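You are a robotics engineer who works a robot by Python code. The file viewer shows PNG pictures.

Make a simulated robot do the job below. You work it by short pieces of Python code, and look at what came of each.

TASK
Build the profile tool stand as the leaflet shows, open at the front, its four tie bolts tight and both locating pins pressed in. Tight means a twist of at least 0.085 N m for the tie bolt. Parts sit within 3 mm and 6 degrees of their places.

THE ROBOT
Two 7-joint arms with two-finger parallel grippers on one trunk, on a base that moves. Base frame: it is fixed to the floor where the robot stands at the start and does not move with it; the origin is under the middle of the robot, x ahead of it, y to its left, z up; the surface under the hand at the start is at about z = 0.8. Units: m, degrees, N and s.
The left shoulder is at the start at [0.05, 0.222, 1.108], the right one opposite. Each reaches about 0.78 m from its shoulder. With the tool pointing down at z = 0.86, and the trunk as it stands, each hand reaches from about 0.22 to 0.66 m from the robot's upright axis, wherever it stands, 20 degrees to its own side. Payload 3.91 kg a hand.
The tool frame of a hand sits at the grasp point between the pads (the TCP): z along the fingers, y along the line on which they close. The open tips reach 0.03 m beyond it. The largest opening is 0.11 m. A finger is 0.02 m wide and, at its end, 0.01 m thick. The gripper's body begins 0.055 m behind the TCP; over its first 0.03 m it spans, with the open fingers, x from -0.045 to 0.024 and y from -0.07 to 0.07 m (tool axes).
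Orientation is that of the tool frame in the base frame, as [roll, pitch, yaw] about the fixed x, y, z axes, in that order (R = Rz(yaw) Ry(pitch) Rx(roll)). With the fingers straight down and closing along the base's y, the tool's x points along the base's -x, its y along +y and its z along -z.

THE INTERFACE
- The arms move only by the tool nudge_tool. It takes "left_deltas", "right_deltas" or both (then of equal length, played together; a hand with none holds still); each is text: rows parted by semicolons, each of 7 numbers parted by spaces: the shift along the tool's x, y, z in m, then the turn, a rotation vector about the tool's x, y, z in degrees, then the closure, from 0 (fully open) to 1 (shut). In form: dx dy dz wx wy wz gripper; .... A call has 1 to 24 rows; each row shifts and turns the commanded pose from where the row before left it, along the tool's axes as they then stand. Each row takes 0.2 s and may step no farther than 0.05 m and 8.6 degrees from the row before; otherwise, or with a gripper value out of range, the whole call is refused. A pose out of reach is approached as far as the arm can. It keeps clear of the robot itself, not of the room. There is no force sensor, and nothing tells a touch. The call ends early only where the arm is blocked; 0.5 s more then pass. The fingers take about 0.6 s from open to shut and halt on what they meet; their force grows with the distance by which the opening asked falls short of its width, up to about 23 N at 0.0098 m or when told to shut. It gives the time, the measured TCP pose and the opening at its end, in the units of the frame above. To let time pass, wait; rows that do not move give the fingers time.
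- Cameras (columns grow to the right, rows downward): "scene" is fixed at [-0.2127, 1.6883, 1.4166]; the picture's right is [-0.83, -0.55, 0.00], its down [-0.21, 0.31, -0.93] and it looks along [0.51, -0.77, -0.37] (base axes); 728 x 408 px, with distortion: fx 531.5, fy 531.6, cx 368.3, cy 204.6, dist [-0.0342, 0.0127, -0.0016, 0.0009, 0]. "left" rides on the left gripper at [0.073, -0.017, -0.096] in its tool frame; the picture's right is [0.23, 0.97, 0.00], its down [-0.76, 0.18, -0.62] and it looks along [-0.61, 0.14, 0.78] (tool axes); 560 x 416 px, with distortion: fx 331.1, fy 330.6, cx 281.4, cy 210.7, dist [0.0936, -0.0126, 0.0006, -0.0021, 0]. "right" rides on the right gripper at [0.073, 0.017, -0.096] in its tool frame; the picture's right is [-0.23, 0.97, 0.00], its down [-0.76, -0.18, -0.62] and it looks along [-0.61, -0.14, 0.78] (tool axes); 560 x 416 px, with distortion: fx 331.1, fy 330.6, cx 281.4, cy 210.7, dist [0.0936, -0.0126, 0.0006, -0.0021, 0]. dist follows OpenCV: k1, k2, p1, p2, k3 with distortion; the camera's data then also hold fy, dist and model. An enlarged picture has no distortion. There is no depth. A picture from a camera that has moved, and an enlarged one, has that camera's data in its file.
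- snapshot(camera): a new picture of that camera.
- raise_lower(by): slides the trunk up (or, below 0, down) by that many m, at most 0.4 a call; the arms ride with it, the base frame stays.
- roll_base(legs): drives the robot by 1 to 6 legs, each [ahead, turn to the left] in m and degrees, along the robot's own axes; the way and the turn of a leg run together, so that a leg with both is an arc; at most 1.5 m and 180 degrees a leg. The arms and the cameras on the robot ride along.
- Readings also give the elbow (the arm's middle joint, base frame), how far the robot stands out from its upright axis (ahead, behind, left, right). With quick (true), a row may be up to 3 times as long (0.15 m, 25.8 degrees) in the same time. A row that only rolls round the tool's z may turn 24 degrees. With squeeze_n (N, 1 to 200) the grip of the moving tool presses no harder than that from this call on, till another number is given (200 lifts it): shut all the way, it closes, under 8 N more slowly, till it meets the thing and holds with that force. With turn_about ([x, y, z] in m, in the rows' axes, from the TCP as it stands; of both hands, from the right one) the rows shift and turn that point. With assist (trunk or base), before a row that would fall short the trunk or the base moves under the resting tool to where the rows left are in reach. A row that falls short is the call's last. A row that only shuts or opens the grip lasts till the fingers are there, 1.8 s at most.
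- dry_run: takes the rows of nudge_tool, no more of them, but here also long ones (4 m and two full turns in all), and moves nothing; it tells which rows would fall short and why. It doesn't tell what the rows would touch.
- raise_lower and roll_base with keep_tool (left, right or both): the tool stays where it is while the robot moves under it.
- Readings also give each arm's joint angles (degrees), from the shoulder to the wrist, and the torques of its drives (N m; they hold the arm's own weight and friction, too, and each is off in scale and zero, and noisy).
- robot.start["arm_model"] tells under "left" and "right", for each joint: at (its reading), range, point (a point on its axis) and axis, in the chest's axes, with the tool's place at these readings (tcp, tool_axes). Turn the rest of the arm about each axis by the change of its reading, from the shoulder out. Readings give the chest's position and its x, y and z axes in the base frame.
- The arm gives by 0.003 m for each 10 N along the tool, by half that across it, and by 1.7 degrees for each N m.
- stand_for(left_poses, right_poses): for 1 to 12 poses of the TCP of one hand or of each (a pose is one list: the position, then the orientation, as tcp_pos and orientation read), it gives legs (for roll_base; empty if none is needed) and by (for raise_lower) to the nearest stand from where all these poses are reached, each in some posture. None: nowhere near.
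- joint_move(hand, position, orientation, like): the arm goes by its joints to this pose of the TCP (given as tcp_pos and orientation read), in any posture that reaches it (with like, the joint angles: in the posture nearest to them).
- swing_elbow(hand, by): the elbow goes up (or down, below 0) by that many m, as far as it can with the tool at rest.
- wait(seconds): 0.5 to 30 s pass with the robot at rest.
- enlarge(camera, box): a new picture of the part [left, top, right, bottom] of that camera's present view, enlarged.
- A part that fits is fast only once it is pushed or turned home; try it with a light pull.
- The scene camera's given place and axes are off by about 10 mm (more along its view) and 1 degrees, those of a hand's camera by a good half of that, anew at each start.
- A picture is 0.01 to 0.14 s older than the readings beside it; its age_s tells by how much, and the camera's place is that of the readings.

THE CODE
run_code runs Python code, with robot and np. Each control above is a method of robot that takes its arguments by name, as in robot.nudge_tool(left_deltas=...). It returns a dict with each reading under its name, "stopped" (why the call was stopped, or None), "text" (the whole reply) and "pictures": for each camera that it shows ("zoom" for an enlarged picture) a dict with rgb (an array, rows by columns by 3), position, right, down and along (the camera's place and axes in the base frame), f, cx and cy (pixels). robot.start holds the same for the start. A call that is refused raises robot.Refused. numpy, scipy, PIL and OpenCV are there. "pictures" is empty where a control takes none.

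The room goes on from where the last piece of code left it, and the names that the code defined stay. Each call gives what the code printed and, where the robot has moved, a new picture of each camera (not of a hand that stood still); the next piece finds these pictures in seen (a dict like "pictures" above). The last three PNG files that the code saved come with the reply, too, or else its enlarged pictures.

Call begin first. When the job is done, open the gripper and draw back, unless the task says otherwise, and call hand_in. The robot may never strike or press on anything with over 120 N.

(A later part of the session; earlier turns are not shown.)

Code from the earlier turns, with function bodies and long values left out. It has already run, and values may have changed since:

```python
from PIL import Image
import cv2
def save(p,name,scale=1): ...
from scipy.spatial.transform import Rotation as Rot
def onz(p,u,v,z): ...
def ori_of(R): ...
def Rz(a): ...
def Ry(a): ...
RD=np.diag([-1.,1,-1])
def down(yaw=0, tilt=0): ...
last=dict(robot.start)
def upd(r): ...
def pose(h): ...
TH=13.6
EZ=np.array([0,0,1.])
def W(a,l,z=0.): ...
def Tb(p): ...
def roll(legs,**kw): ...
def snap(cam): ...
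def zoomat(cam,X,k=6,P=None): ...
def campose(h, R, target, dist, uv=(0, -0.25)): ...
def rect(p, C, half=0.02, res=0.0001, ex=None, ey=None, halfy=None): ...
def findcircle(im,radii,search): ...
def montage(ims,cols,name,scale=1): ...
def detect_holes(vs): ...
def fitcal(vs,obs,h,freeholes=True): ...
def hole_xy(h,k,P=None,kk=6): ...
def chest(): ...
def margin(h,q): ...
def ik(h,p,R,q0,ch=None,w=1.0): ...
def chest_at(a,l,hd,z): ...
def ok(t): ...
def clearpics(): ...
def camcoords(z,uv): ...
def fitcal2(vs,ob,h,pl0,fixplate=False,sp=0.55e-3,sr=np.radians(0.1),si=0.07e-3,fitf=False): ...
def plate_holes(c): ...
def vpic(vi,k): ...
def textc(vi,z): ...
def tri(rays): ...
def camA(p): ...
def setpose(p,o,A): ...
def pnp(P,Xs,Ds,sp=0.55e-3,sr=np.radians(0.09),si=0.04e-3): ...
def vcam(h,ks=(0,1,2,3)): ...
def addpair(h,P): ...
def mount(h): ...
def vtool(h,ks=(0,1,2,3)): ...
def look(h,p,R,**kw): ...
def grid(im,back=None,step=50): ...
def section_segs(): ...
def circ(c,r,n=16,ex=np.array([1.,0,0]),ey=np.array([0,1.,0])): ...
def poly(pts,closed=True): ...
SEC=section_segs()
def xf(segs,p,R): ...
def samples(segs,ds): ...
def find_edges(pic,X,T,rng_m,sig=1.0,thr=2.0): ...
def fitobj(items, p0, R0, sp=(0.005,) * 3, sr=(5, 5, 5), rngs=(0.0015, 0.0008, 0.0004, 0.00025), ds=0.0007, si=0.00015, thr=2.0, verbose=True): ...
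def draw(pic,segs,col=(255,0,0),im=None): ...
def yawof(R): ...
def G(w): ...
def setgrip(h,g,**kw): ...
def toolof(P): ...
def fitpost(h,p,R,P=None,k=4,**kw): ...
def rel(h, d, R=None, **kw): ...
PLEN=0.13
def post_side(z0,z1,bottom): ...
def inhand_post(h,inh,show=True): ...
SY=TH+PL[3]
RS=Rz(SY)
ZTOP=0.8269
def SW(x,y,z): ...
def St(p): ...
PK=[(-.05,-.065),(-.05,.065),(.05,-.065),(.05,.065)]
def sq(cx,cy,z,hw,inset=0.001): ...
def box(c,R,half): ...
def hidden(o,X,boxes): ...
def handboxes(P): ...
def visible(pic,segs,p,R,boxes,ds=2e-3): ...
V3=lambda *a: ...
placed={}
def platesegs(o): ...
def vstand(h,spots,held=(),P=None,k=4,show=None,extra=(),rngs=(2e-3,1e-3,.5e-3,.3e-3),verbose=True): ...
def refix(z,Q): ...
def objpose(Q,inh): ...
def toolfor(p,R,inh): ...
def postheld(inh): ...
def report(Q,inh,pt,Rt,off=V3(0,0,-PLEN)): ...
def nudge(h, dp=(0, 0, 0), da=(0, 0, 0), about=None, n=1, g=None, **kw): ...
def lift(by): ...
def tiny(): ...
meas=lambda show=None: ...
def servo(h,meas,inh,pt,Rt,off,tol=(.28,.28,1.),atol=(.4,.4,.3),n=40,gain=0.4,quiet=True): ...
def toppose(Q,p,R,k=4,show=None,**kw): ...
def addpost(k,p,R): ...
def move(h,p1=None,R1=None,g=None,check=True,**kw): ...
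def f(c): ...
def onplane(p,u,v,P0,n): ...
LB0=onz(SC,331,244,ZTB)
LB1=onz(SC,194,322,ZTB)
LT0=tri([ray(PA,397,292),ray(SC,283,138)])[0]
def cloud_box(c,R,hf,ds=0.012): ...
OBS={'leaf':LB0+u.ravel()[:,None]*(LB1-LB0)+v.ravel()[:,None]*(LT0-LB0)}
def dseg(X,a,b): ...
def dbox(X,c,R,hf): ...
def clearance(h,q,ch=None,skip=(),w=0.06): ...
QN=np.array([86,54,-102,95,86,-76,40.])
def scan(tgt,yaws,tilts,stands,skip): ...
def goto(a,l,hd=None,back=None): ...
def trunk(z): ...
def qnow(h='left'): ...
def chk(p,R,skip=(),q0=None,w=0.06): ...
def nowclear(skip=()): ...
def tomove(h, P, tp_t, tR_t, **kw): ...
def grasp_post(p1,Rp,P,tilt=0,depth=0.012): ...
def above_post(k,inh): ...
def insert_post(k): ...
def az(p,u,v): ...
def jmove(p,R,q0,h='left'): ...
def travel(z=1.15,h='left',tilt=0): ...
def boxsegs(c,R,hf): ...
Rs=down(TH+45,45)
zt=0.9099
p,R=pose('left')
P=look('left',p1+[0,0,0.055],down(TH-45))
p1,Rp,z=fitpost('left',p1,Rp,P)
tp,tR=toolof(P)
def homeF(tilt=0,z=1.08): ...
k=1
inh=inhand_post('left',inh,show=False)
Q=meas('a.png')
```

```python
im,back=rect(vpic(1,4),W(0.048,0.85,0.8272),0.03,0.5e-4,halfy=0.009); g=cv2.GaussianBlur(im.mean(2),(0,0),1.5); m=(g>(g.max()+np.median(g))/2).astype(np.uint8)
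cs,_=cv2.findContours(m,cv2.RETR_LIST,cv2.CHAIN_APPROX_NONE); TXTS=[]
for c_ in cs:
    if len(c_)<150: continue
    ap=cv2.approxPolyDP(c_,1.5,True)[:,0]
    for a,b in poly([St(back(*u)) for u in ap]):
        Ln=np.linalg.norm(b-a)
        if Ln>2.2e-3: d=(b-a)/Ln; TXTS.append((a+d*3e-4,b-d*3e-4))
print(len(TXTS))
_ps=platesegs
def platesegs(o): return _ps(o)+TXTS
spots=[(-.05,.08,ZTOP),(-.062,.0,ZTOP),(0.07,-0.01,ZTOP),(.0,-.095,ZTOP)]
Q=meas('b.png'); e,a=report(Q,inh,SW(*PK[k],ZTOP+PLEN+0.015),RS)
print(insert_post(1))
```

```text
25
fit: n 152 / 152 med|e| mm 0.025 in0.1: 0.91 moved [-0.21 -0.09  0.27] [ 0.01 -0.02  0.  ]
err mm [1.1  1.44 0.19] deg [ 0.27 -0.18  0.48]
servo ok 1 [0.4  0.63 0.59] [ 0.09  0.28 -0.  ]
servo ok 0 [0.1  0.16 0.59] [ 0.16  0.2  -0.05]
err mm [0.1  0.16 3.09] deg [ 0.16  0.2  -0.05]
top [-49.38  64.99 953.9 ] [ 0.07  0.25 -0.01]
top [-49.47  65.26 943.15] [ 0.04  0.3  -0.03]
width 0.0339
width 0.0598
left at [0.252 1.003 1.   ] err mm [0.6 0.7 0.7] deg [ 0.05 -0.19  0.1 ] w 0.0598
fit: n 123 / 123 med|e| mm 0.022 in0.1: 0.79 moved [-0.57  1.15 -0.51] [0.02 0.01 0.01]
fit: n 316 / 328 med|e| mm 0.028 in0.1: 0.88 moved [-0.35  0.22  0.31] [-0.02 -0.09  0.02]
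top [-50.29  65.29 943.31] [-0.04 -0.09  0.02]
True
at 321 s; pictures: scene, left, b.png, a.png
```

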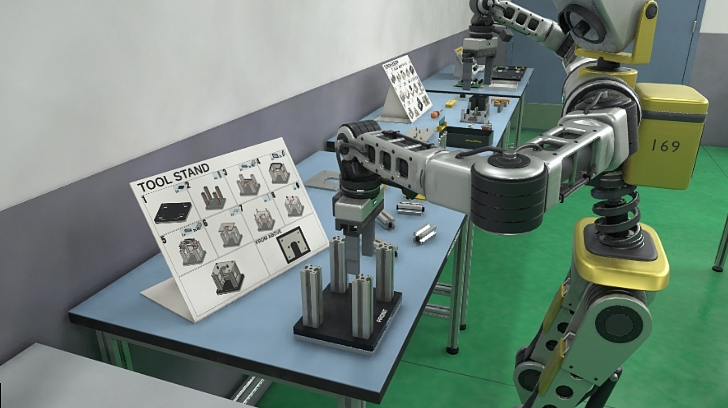

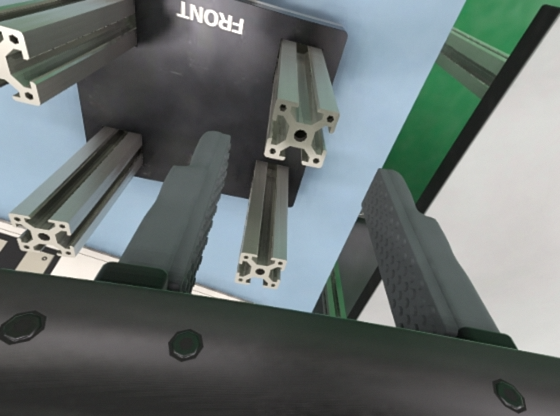

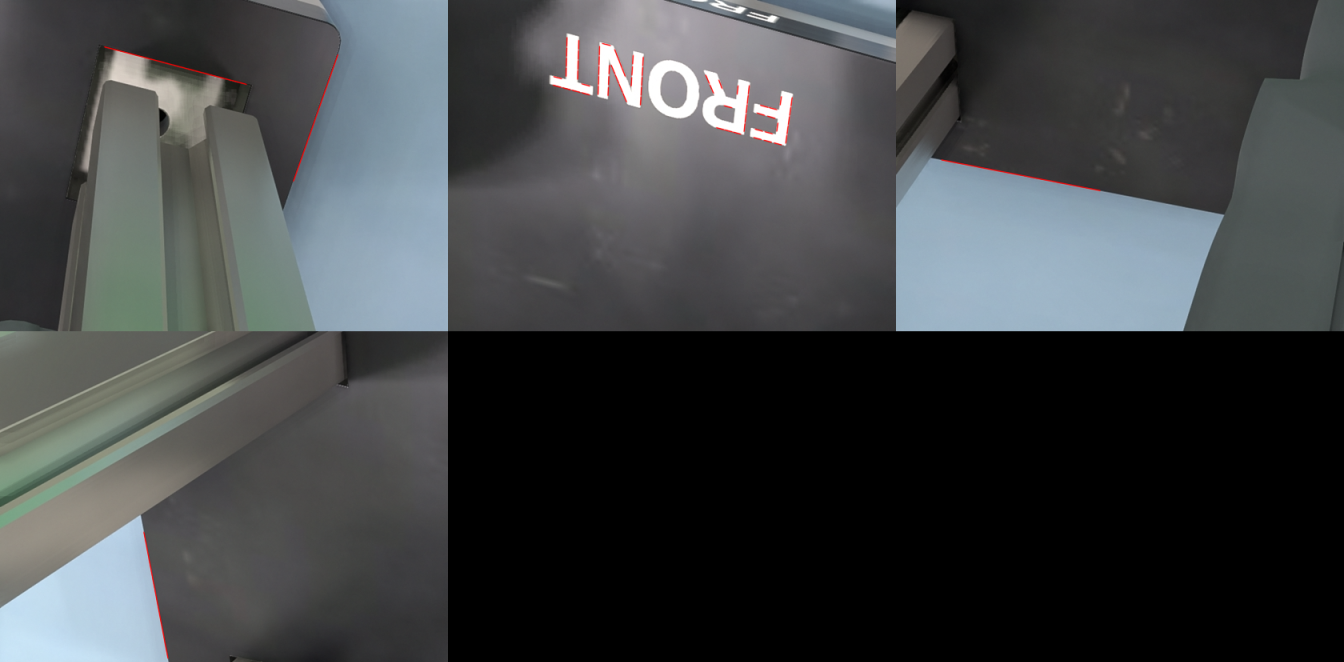

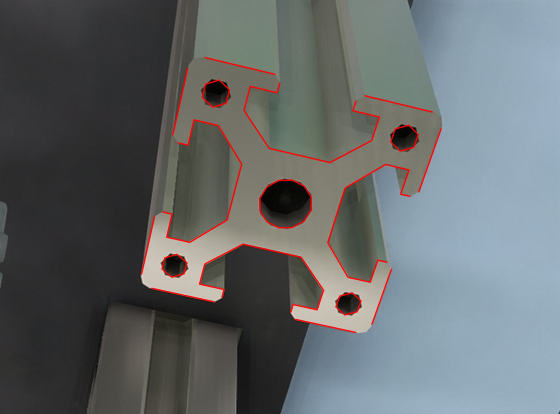

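```python
def survey_posts(show=None):
    Q=vstand('left',[(-.062,0,ZTOP),(.07,0,ZTOP),(0,-.095,ZTOP),(0,.095,ZTOP)],show=show)
    for k in range(4):
        p,R=toppose(Q,SW(*PK[k],.9431),RS,k=5,verbose=False); addpost(k,p,R)
move('left',SW(-.03,0,1.06),down(SY-10,-12),g=0); survey_posts()
P=look('left',SW(.02,-.05,1.10),down(SY+0,20))
n_=np.cross(LB1-LB0,LT0-LB0); ex=(LB0-LB1)/np.linalg.norm(LB0-LB1); ey=(LB0-LT0); ey-=ex*(ey@ex); ey/=np.linalg.norm(ey)
C0=LB0+(LB1-LB0)*0.5+(LT0-LB0)*0.5
im,back=rect(P,C0,0.25,5e-4,ex,ey,halfy=0.18); Image.fromarray(grid(im,step=100)).save('a.png')
```

```text
left at [0.2836 0.9434 1.0596] err mm [-1.2  0.7 -0.4] deg [0.09 0.11 0.23] w 0.1093
fit: n 222 / 222 med|e| mm 0.025 in0.1: 0.95 moved [-0.85 -0.58  0.17] [-0.03  0.02  0.04]
top [-49.74 -65.24 943.58] [ 0.03 -0.01 -0.07]
top [-50.19  65.12 943.77] [-0.01 -0.01  0.02]
top [ 50.18 -64.88 943.22] [ 0.   -0.08  0.13]
top [ 50.34  64.75 943.24] [-0.03 -0.07 -0.03]
left at [0.3446 0.9049 1.1004] err mm [-0.6 -1.1  0.4] deg [-0.23 -0.26 -0.15] w 0.1093
at 323 s; pictures: scene, left, a.png
```

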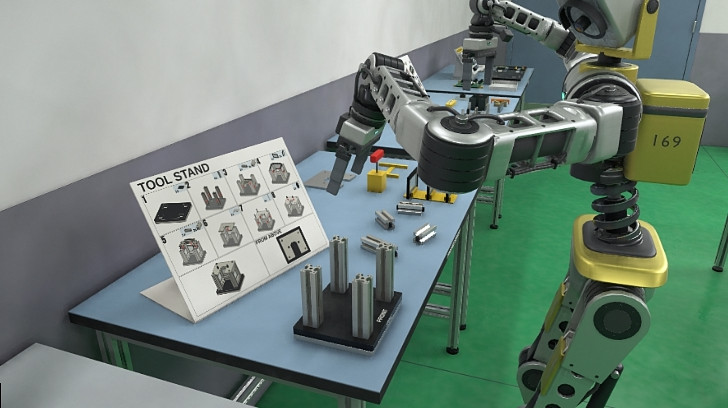

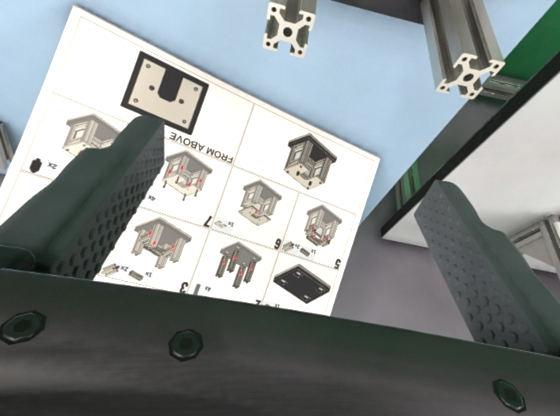

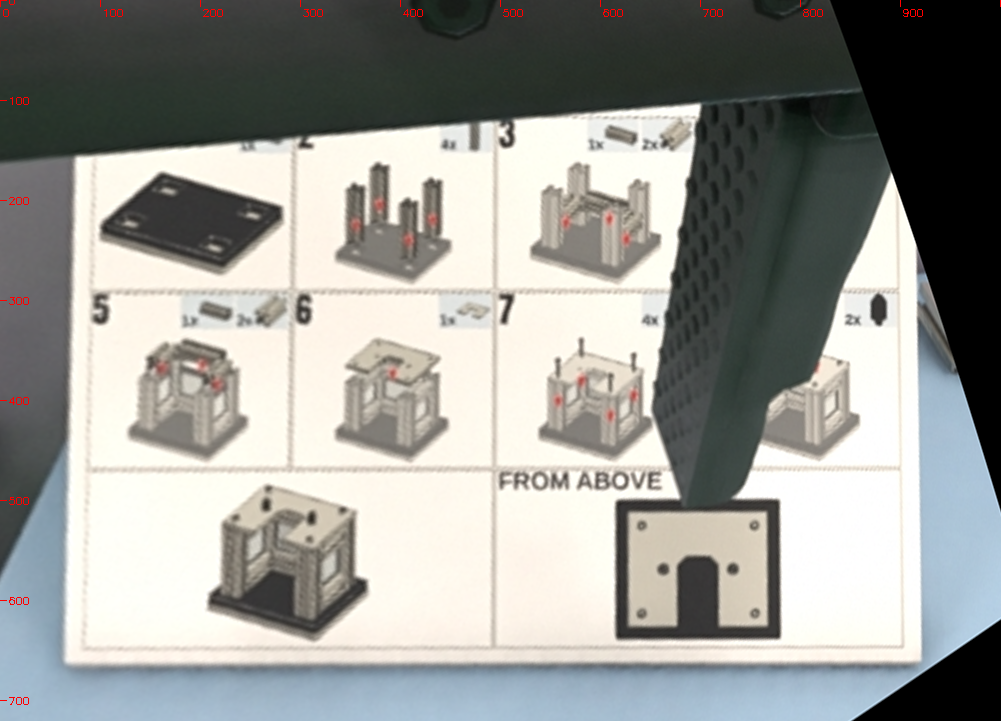

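```python
ims=[]
for uv in[(290,562),(600,222),(190,400)]:
    X=back(*uv); z=zoomat('left',X,6,P); ims.append(rect(z,X,0.047,1.7e-4,ex,ey)[0])
montage(ims,3,'a.png')
PA=look('left',W(.16,.50,0.99),down(TH-13,-12)); nowclear()
im,back=rect(PA,W(0.18,0.45,0.831),0.22,4e-4,halfy=0.16); Image.fromarray(grid(im,step=100)).save('b.png')
```

```text
left at [0.4406 0.619  0.9906] err mm [-0.7 -2.2  0.6] deg [0.29 0.1  0.14] w 0.1093
q [ 83.4 -22.6 -83.5  20.6  85.1 -98.2  29.6] (np.float64(0.158), 'leaf', 'body')
at 326 s; pictures: scene, left, a.png, b.png
```

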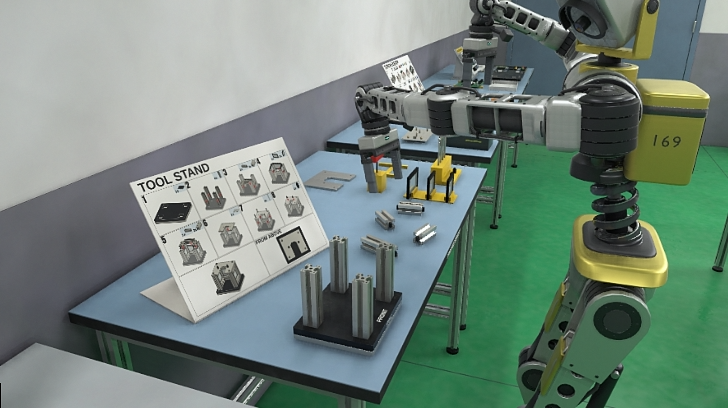

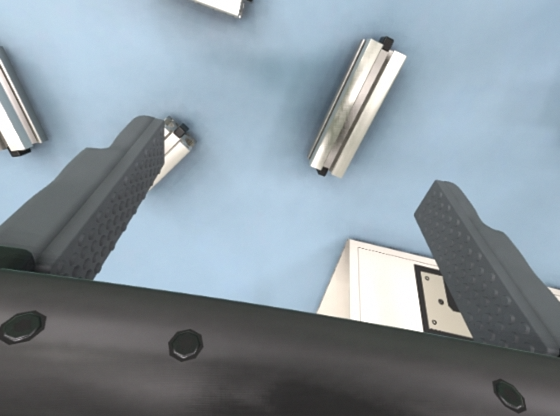

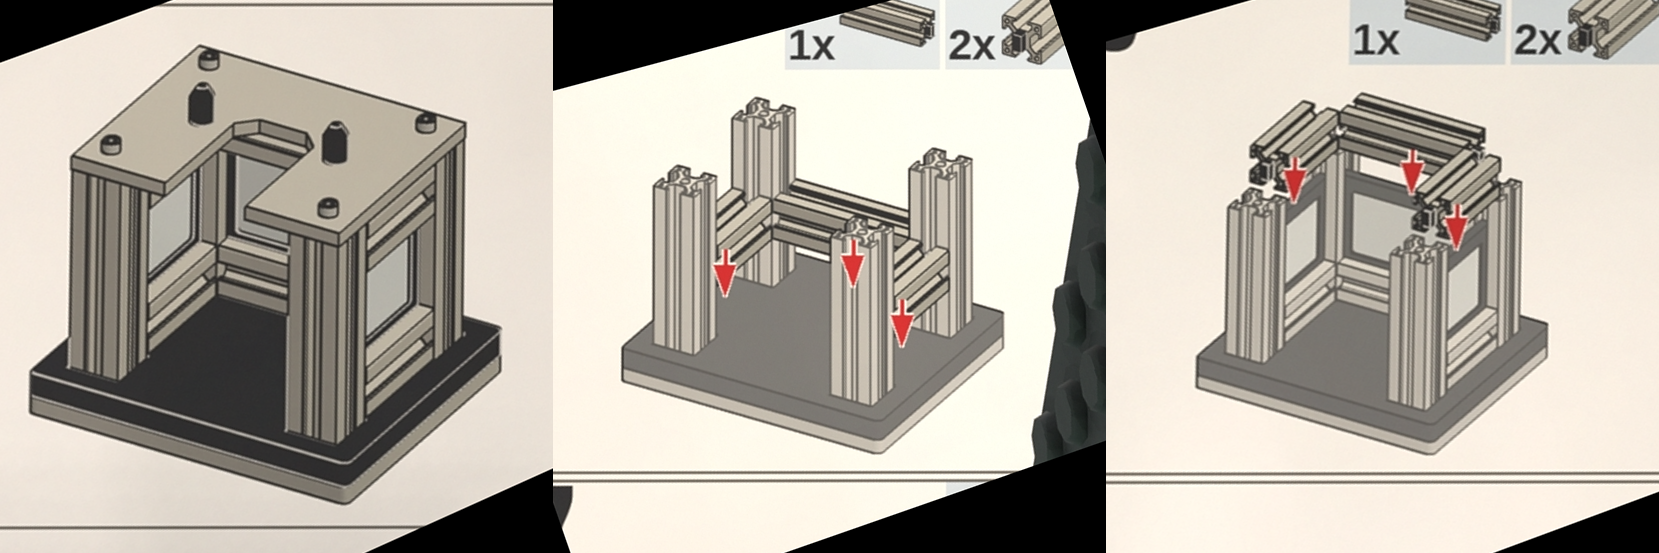

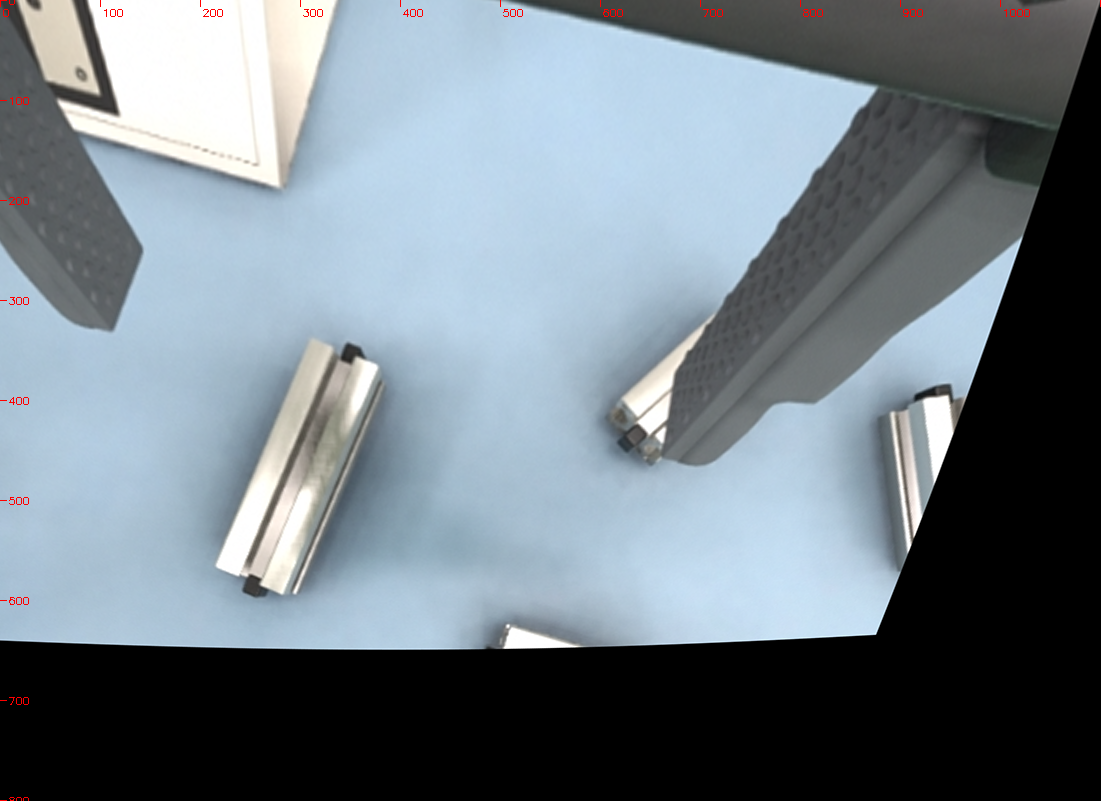

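```python
for k in range(4): placed['post%d'%k]['segs']=xf(SEC,placed['post%d'%k]['p']*[1,1,0]+[0,0,.9432],placed['post%d'%k]['R'])
OBS['stand']=cloud_box(SW(0,0,.875),RS,[.068,.083,.069],0.015)
move('left',W(.10,.72,1.06),down(TH-10)); roll([[0,-25]])
r1=W(.1536,.55,.831); Rr=Rz(TH-23.5); LR=0.099
P=look('left',r1-Rr[:,0]*0.07+[0,0,0.065],down(TH-23.5,10)); nowclear()
z1=zoomat('left',r1-Rr[:,0]*LR/2-[0,0,.015],5,P)
p,R=fitobj([(z1,SEC)],r1-Rr[:,0]*LR/2-[0,0,.015],Rr@Ry(-90),sp=(3e-3,3e-3,1e-3),sr=(.3,.3,2),rngs=(3e-3,1.5e-3,.8e-3,.4e-3,.25e-3)); print(Tb(p),yawof(R@Ry(90))-TH)
E1=p; Rr=R@Ry(90)
P2=look('left',E1+[0,0,0.085],down(TH-23.5+80,-5))
z2=zoomat('left',E1,5,P2); z3=zoomat('left',E1+Rr[:,0]*LR,5,P2)
montage([draw(z1,xf(SEC,p,R)),z2['rgb'],z3['rgb']],3,'a.png')
Image.fromarray(grid(rect(z1,E1-Rr[:,0]*0.006,0.02,0.5e-4,-Rr[:,1],-EZ)[0],step=100)).save('b.png')
```

```text
left at [0.3337 0.8247 1.0581] err mm [ 2.4  3.8 -1.9] deg [-0.39 -0.12 -0.2 ] w 0.1093
base [-0.3424  0.5727] hd -23.9 reading [-0.061, 0.5787, -10.3]
left at [0.3533 0.679  0.8952] err mm [-1.1 -1.3 -0.8] deg [-0.02 -0.1  -0.1 ] w 0.1093
q [ 63.5  49.7 -86.7 117.1  57.3 -79.1  70.1] (np.float64(0.11), 'stand', 'fore')
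fit: n 290 / 328 med|e| mm 0.035 in0.1: 0.83 moved [-0.06  1.58 -1.17] [-0.07 -0.15  0.65]
[0.1085 0.5713 0.8148] -22.852565751566488
left at [0.3761 0.6795 0.9012] err mm [1.6 1.1 1.4] deg [-0.22 -0.03  0.01] w 0.1093
at 333 s; pictures: scene, right, left, a.png, b.png
```

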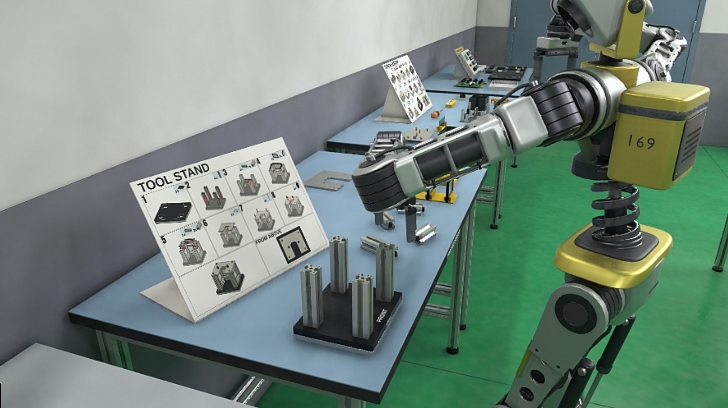

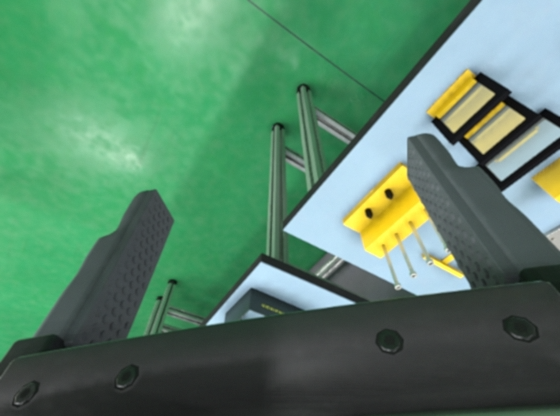

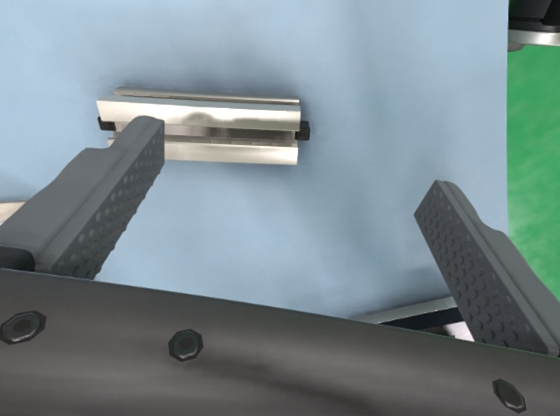

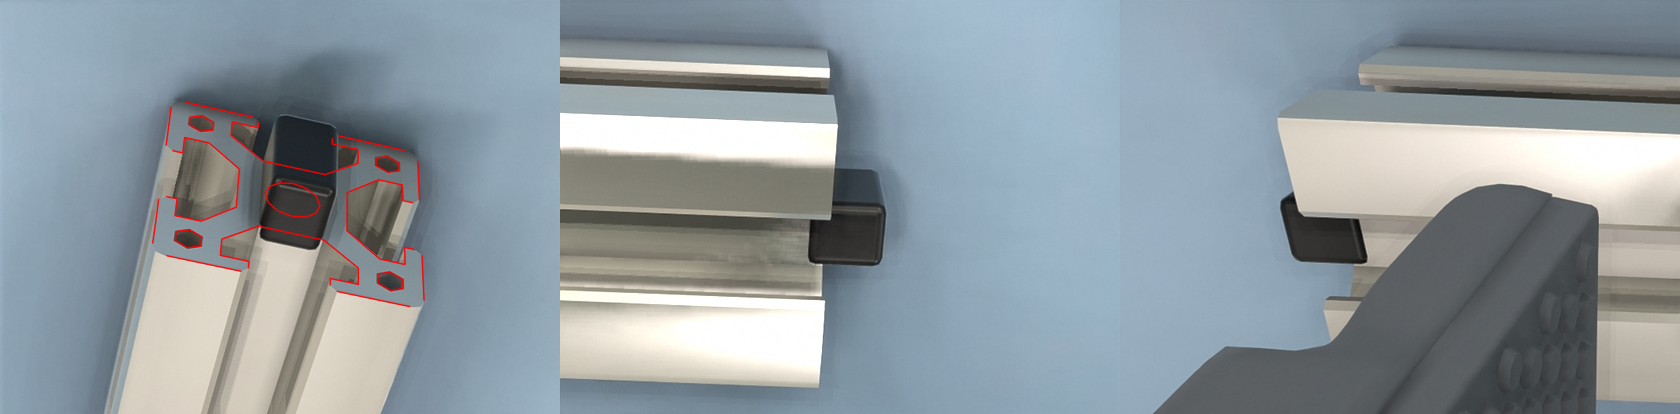

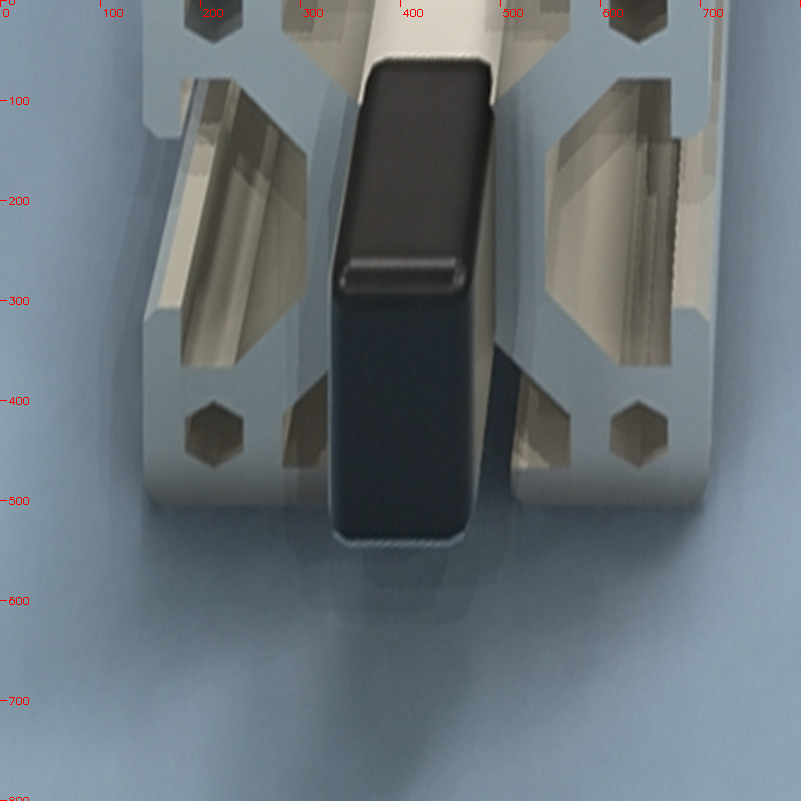

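```python
ims=[]
for z,sx in((z2,0),(z3,1)):
    im,_=rect(z,E1+Rr[:,0]*0.1*sx+[0,0,.015],0.02,0.5e-4,Rr[:,0],-Rr[:,1]); ims.append(grid(im,step=100))
montage(ims,2,'a.png')
```

```text
at 333 s; pictures: a.png
```

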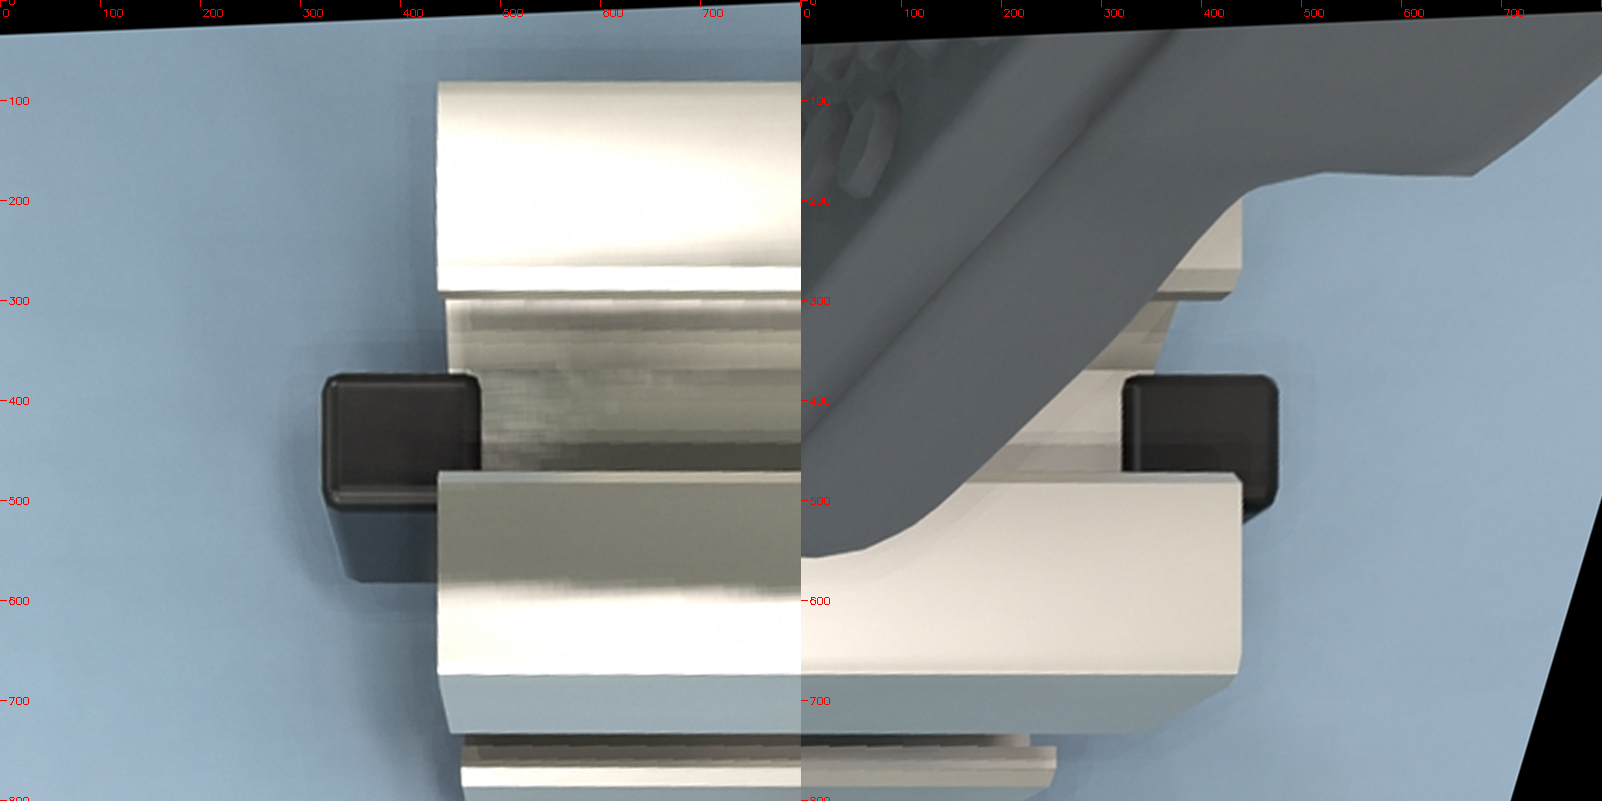

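```python
def endsegs(x): return [(V3(x,.0056*s_,0),V3(x,.0132*s_,0)) for s_ in(-1,1)]
rc=E1+Rr[:,0]*0.0515+[0,0,.016]; rc[2]=.831
dat=[]
for i,zz in enumerate([.90,.93,.97,1.02,.905,.94,.99,.91]):
    R=down(TH-23.5+77,-5); p=campose('left',R,rc,(zz+.095-.831)/np.cos(np.radians(15)),(0,-.33))
    P=look('left',p,R,verbose=False); o=[]
    for sx in(-1,1):
        z=zoomat('left',rc+Rr[:,0]*0.05*sx,6,P)
        X,T=samples(xf(endsegs(sx*.05),rc,Rr),0.5e-3); uv,n,g,sc=find_edges(z,X,T,2e-3,thr=5)
        xs=np.array([(onz(z,*u,.831)-rc)@Rr[:,0] for u in uv[g]]); o.append((np.median(xs),np.median(np.abs(xs-np.median(xs)))))
    dat.append((P['position'][2]-.831,(o[1][0]-o[0][0])*1000)); print(round(dat[-1][0],4),round(dat[-1][1],3),np.round(np.array(o)*1000,2).ravel())
d=np.array(dat); print(np.polyfit(1/d[:,0],d[:,1],1),d[:,1].mean()); tiny()
```

```text
0.1586 99.322 [-50.97   0.02  48.35   0.01]
numpy/_core/fromnumeric.py:3860: RuntimeWarning: Mean of empty slice.
  return _methods._mean(a, axis=axis, dtype=dtype,
numpy/_core/_methods.py:144: RuntimeWarning: invalid value encountered in scalar divide
  ret = ret.dtype.type(ret / rcount)
0.1883 nan [  nan   nan 50.06  1.05]
0.2284 102.527 [-51.58   0.01  50.94   0.4 ]
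0.2807 99.206 [-49.96   0.01  49.25   0.01]
0.1642 101.079 [-51.49   0.02  49.59   0.6 ]
0.1989 100.384 [-51.39   0.01  49.     1.11]
0.2483 99.088 [-50.25   0.03  48.84   0.03]
0.1678 98.955 [-50.97   0.    47.98   0.  ]
[nan nan] nan
at 340 s; pictures: scene, left
```

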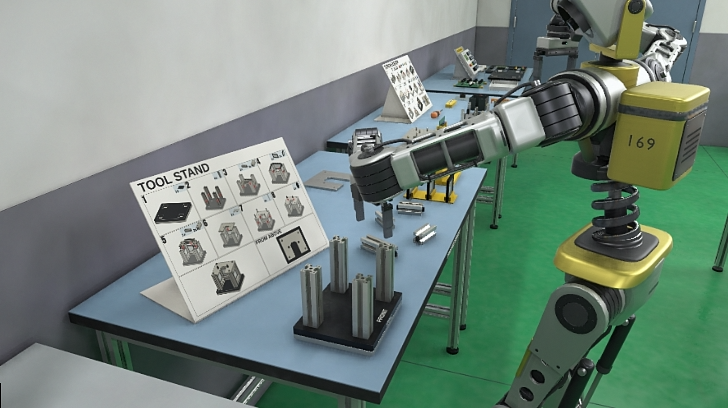

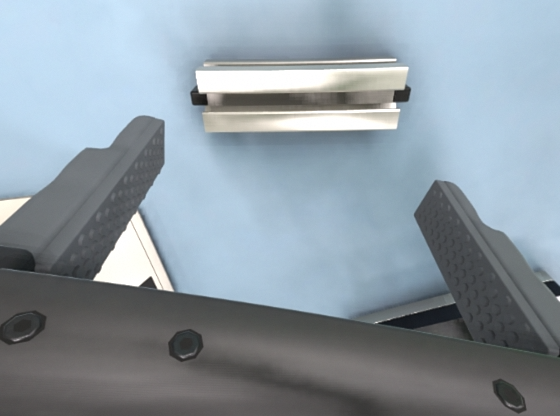

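```python
def railsegs(Ln,part):
    x=Ln/2; S_=[]
    if part=='near':
        S_+=endsegs(-x)*2+[s for s in xf(SEC[:-12],V3(-x,0,-.015),Ry(-90)) if min(abs(s[0][1]),abs(s[1][1]))>0.0044]
    if part=='far':
        S_+=endsegs(x)*2
    if part=='near_top': S_+=endsegs(-x)*2
    if part in('far','near','near_top'):
        sg=1 if part=='far' else -1
        S_+=[(V3(sg*(x-.022),.0045*s_,-.0014),V3(sg*(x-.003),.0045*s_,-.0014)) for s_ in(-1,1)]
    return S_
def railbox(Ln): return [box(V3(0,0,-.015),np.eye(3),[Ln/2,.015,.015])]
def fitrail(P,p,R,Ln,sp=(3e-3,3e-3,1e-3),sr=(.2,.2,2),rngs=(2e-3,1e-3,.5e-3,.25e-3),show='a.png',k=5):
    h=P['cam']; items=[]; B=handboxes(P)
    oc=R.T@(P['position']-p)
    for part,sx in(('near' if oc[0]<-Ln/2-.012 else 'near_top',-1),('far',1)):
        z=zoomat(h,p+R@[sx*(Ln/2-.003),0,-.008],k,P)
        if 'fix' in P: z=refix(z,P)
        sg=visible(z,railsegs(Ln,part),p,R,B,0.8e-3)
        if len(sg)>3: items.append((z,sg))
    p,R=fitobj(items,p,R,sp=sp,sr=sr,rngs=rngs)
    if show: montage([draw(z,xf(sg,p,R)) for z,sg in items],2,show)
    return p,R
LL=0.099; LS=0.069
rc=rc-Rr[:,0]*0.001
P=look('left',rc-Rr[:,0]*0.03+[0,0,0.06],Rr@RD,g=G(0.06))
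rc,Rr=fitrail(P,rc,Rr,LL); print(Tb(rc),yawof(Rr)-TH)
```

```text
left at [0.3965 0.6736 0.892 ] err mm [ 1.8 -1.5  1.1] deg [ 0.28 -0.39 -0.55] w 0.0595
fit: n 380 / 388 med|e| mm 0.025 in0.1: 0.83 moved [-1.2   1.32  1.4 ] [0.08 0.01 0.02]
[0.1542 0.5532 0.8324] -22.836373357553974
at 343 s; pictures: scene, left, a.png
```

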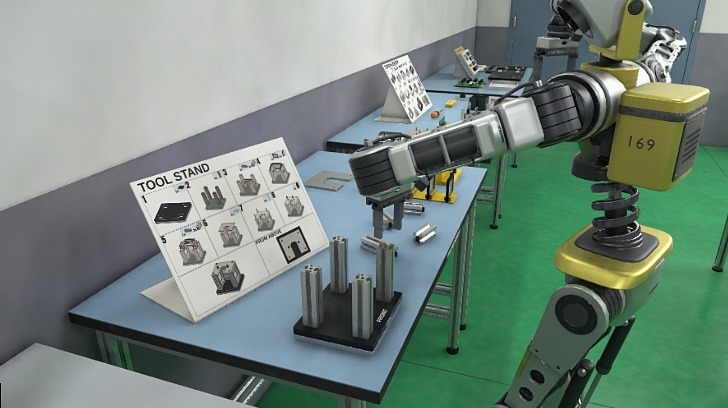

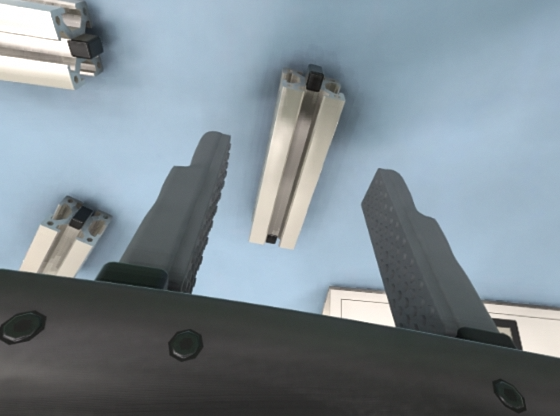

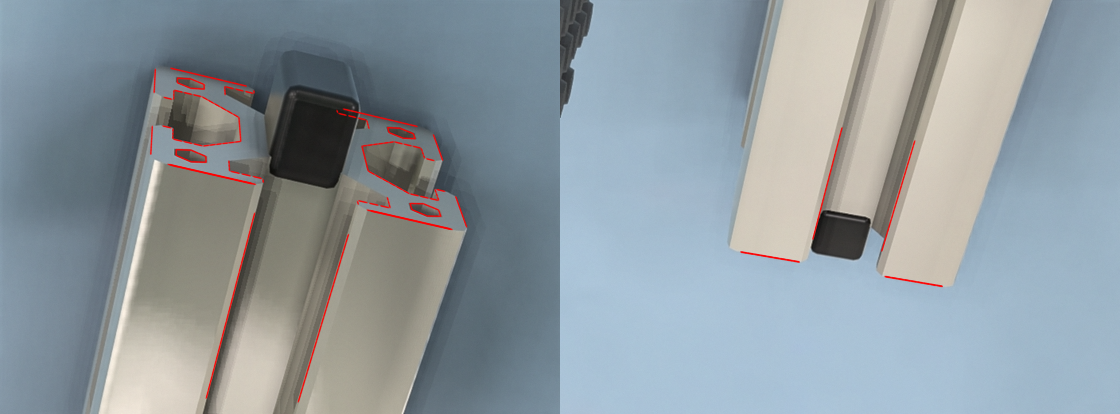

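```python
nowclear(); print(last['left_elbow'])
upd(robot.swing_elbow(hand='left',by=0.07)); nowclear(); print(last['left_elbow'])
def grasp_rail(rc,Rr,Ln,P,xoff=0.0,over=0.011):
    h='left'; tRt=Rz(yawof(Rr))@RD
    tgt=lambda rc: rc-Rr[:,0]*xoff+[0,0,.030-over]
    tomove(h,P,tgt(rc),tRt,g=G(0.048),step=0.015); nowclear()
    for i in range(4):
        P=snap(h); rc,Rr=fitrail(P,rc,Rr,Ln,show=None); tp,tR=toolof(P); e=tR.T@(tgt(rc)-tp)*1000; print('to go',e.round(1))
        if abs(e[1])<1.0 and abs(e[0])<1.5 and abs(e[2])<1.0: break
        nudge(h,tR@e/1000*0.7)
    setgrip(h,G(0.035)); setgrip(h,1.0)
    P=snap(h); rc,Rr=fitrail(P,rc,Rr,Ln,show=None); tp,tR=toolof(P)
    inh=(tR.T@(rc-tp),tR.T@Rr); rel(h,[0,0,0.04],step=0.015); return inh
def inhand_rail(inh,Ln,show='a.png',sr=(.3,.3,.3),**kw):
    P=snap('left'); addpair('left',P); p,R=objpose(P,inh); p,R=fitrail(P,p,R,Ln,sp=(2e-3,)*3,sr=sr,rngs=(1e-3,.5e-3,.25e-3),show=show,**kw); tp,tR=toolof(P)
    o=(tR.T@(p-tp),tR.T@R); print('in tool',(o[0]*1000).round(2),'rot',np.degrees(Rot.from_matrix(o[1]@RD).as_rotvec()).round(2)); return o
P=snap('left'); rc,Rr=fitrail(P,rc,Rr,LL,show=None)
inh=grasp_rail(rc,Rr,LL,P,xoff=0.0105,over=0.013); inh=inhand_rail(inh,LL)
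```

```text
q [ 64.3  42.4 -81.9  99.6  69.2 -83.9  57.5] (np.float64(0.109), 'stand', 'fore')
[0.2662, 0.9293, 1.1176]
q [  84.7   40.5 -110.    99.2   81.2  -67.7   61.9] (np.float64(0.13), 'stand', 'body')
[0.2889, 0.9169, 1.1947]
fit: n 382 / 388 med|e| mm 0.023 in0.1: 0.84 moved [ 0.32 -1.54 -1.66] [ 0.    0.13 -0.05]
left at [0.4122 0.6712 0.849 ] err mm [-1.7 -0.9  1.2] deg [-0.22  0.39  0.06] w 0.0476
q [  79.2   36.9 -109.8   89.9   80.6  -63.9   57.9] (np.float64(0.115), 'table', 'wrist')
fit: n 308 / 316 med|e| mm 0.022 in0.1: 0.80 moved [ 0.12  0.69 -0.09] [-0.06 -0.07  0.03]
to go [-0.6  0.4  1.3]
fit: n 305 / 314 med|e| mm 0.022 in0.1: 0.84 moved [-0.66 -0.5  -0.05] [ 0.04  0.06 -0.03]
to go [ 0.1 -0.4  0.2]
width 0.0346
width 0.0295
fit: n 294 / 303 med|e| mm 0.025 in0.1: 0.80 moved [-0.08 -0.22  0.04] [-0.02  0.04 -0.1 ]
left at [0.4138 0.6715 0.8865] err mm [ 0.2 -1.2 -1.4] deg [0. 0. 0.] w 0.0295
fit: n 294 / 303 med|e| mm 0.020 in0.1: 0.83 moved [-0.01  0.02 -0.03] [-0.02  0.03  0.01]
in tool [-10.35  -0.53  16.93] rot [-0.05 -0.12  0.23]
at 348 s; pictures: scene, left, a.png
```

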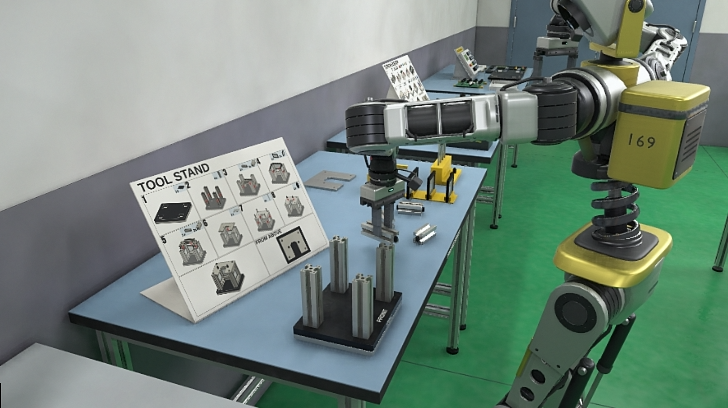

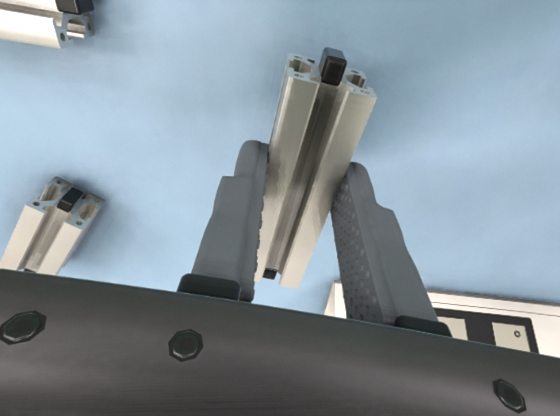

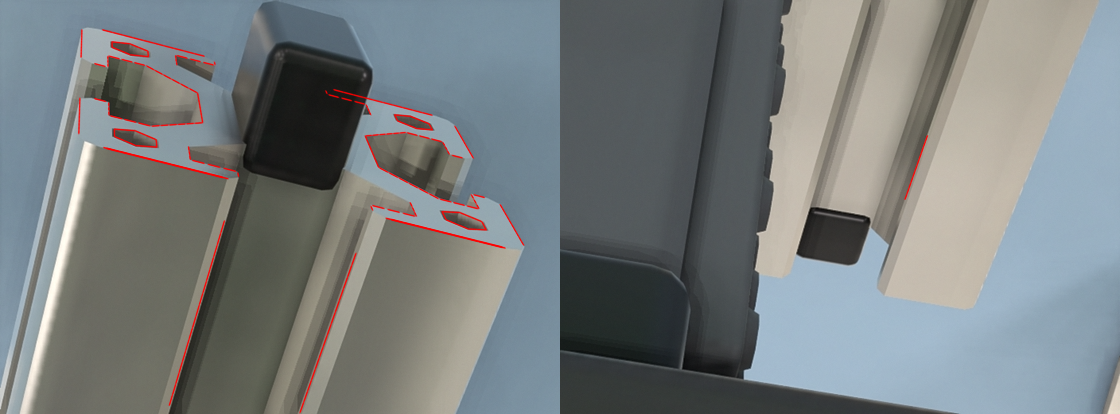

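```python
def handboxes(P):
    tp,tR=toolof(P); w=last[P['cam']+'_width']/2
    B=[box(tp+tR@[0,s_*(w+.006),0.011],tR,[.0115,.007,.021]) for s_ in(-1,1)]
    B+=[box(tp+tR@[0,s_*(w+.010),-0.025],tR,[.013,.011,.033]) for s_ in(-1,1)]
    return B+[box(tp+tR@[-.0105,0,-.072],tR,[.034,.12,.0165])]
inh=inhand_rail(inh,LL,show=None)
move('left',W(.12,.58,1.06)); roll([[0,24]])
ZP=0.9432
def railheld(inh,Ln): return [box(inh[0]+inh[1]@[0,0,-.015],inh[1],[Ln/2+.001,.016,.016]),box(inh[0]+inh[1]@[0,0,-.015],inh[1],[Ln/2+.008,.0045,.008])]
Rt=RS@Rz(-90); ct=(placed['post2']['p']+placed['post3']['p'])/2
tp,tR=toolfor(SW(ct[0],ct[1],ZP+0.045),Rt,inh)
move('left',tp*[1,1,0]+[0,0,1.06],tR); move('left',tp,tR,step=0.02); nowclear(('stand',))
spots=[(-.05,-.065,ZP),(-.05,.065,ZP),(.05,.065,ZP),(-.065,0,ZTOP),(.08,0.0,ZTOP),(0,-.095,ZTOP)]
meas=lambda show=None: vstand('left',spots,railheld(inh,LL),verbose=bool(show),show=show)
Q=meas('a.png'); report(Q,inh,SW(ct[0],ct[1],ZP+0.045),Rt,V3(0,0,-.03))
```

```text
fit: n 333 / 345 med|e| mm 0.020 in0.1: 0.82 moved [-0.01  0.02 -0.  ] [-0.02 -0.    0.  ]
in tool [-10.34  -0.51  16.93] rot [-0.03 -0.12  0.23]
left at [0.3805 0.6901 1.0596] err mm [-3.1  0.6 -0.4] deg [ 0.02  0.1  -0.  ] w 0.0295
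base [-0.3414  0.5717] hd 0.1 reading [-0.0612, 0.5745, 13.7]
left at [0.3603 0.9723 1.0603] err mm [-0.4  0.5  0.3] deg [-0.09 -0.16  0.32] w 0.0295
left at [0.3598 0.9711 1.0048] err mm [-0.9 -0.7 -0.4] deg [ 0.01 -0.13 -0.18] w 0.0295
q [ 92.3  49.  -96.9  84.4  91.9 -85.  -54.8] (np.float64(0.226), 'leaf', 'fing')
fit: n 471 / 489 med|e| mm 0.051 in0.1: 0.82 moved [-0.48  0.3   0.28] [-0.03 -0.01  0.05]
err mm [ 0.57 -0.11 -1.02] deg [-0.02 -0.1  -0.14]
at 356 s; pictures: scene, right, left, a.png
```

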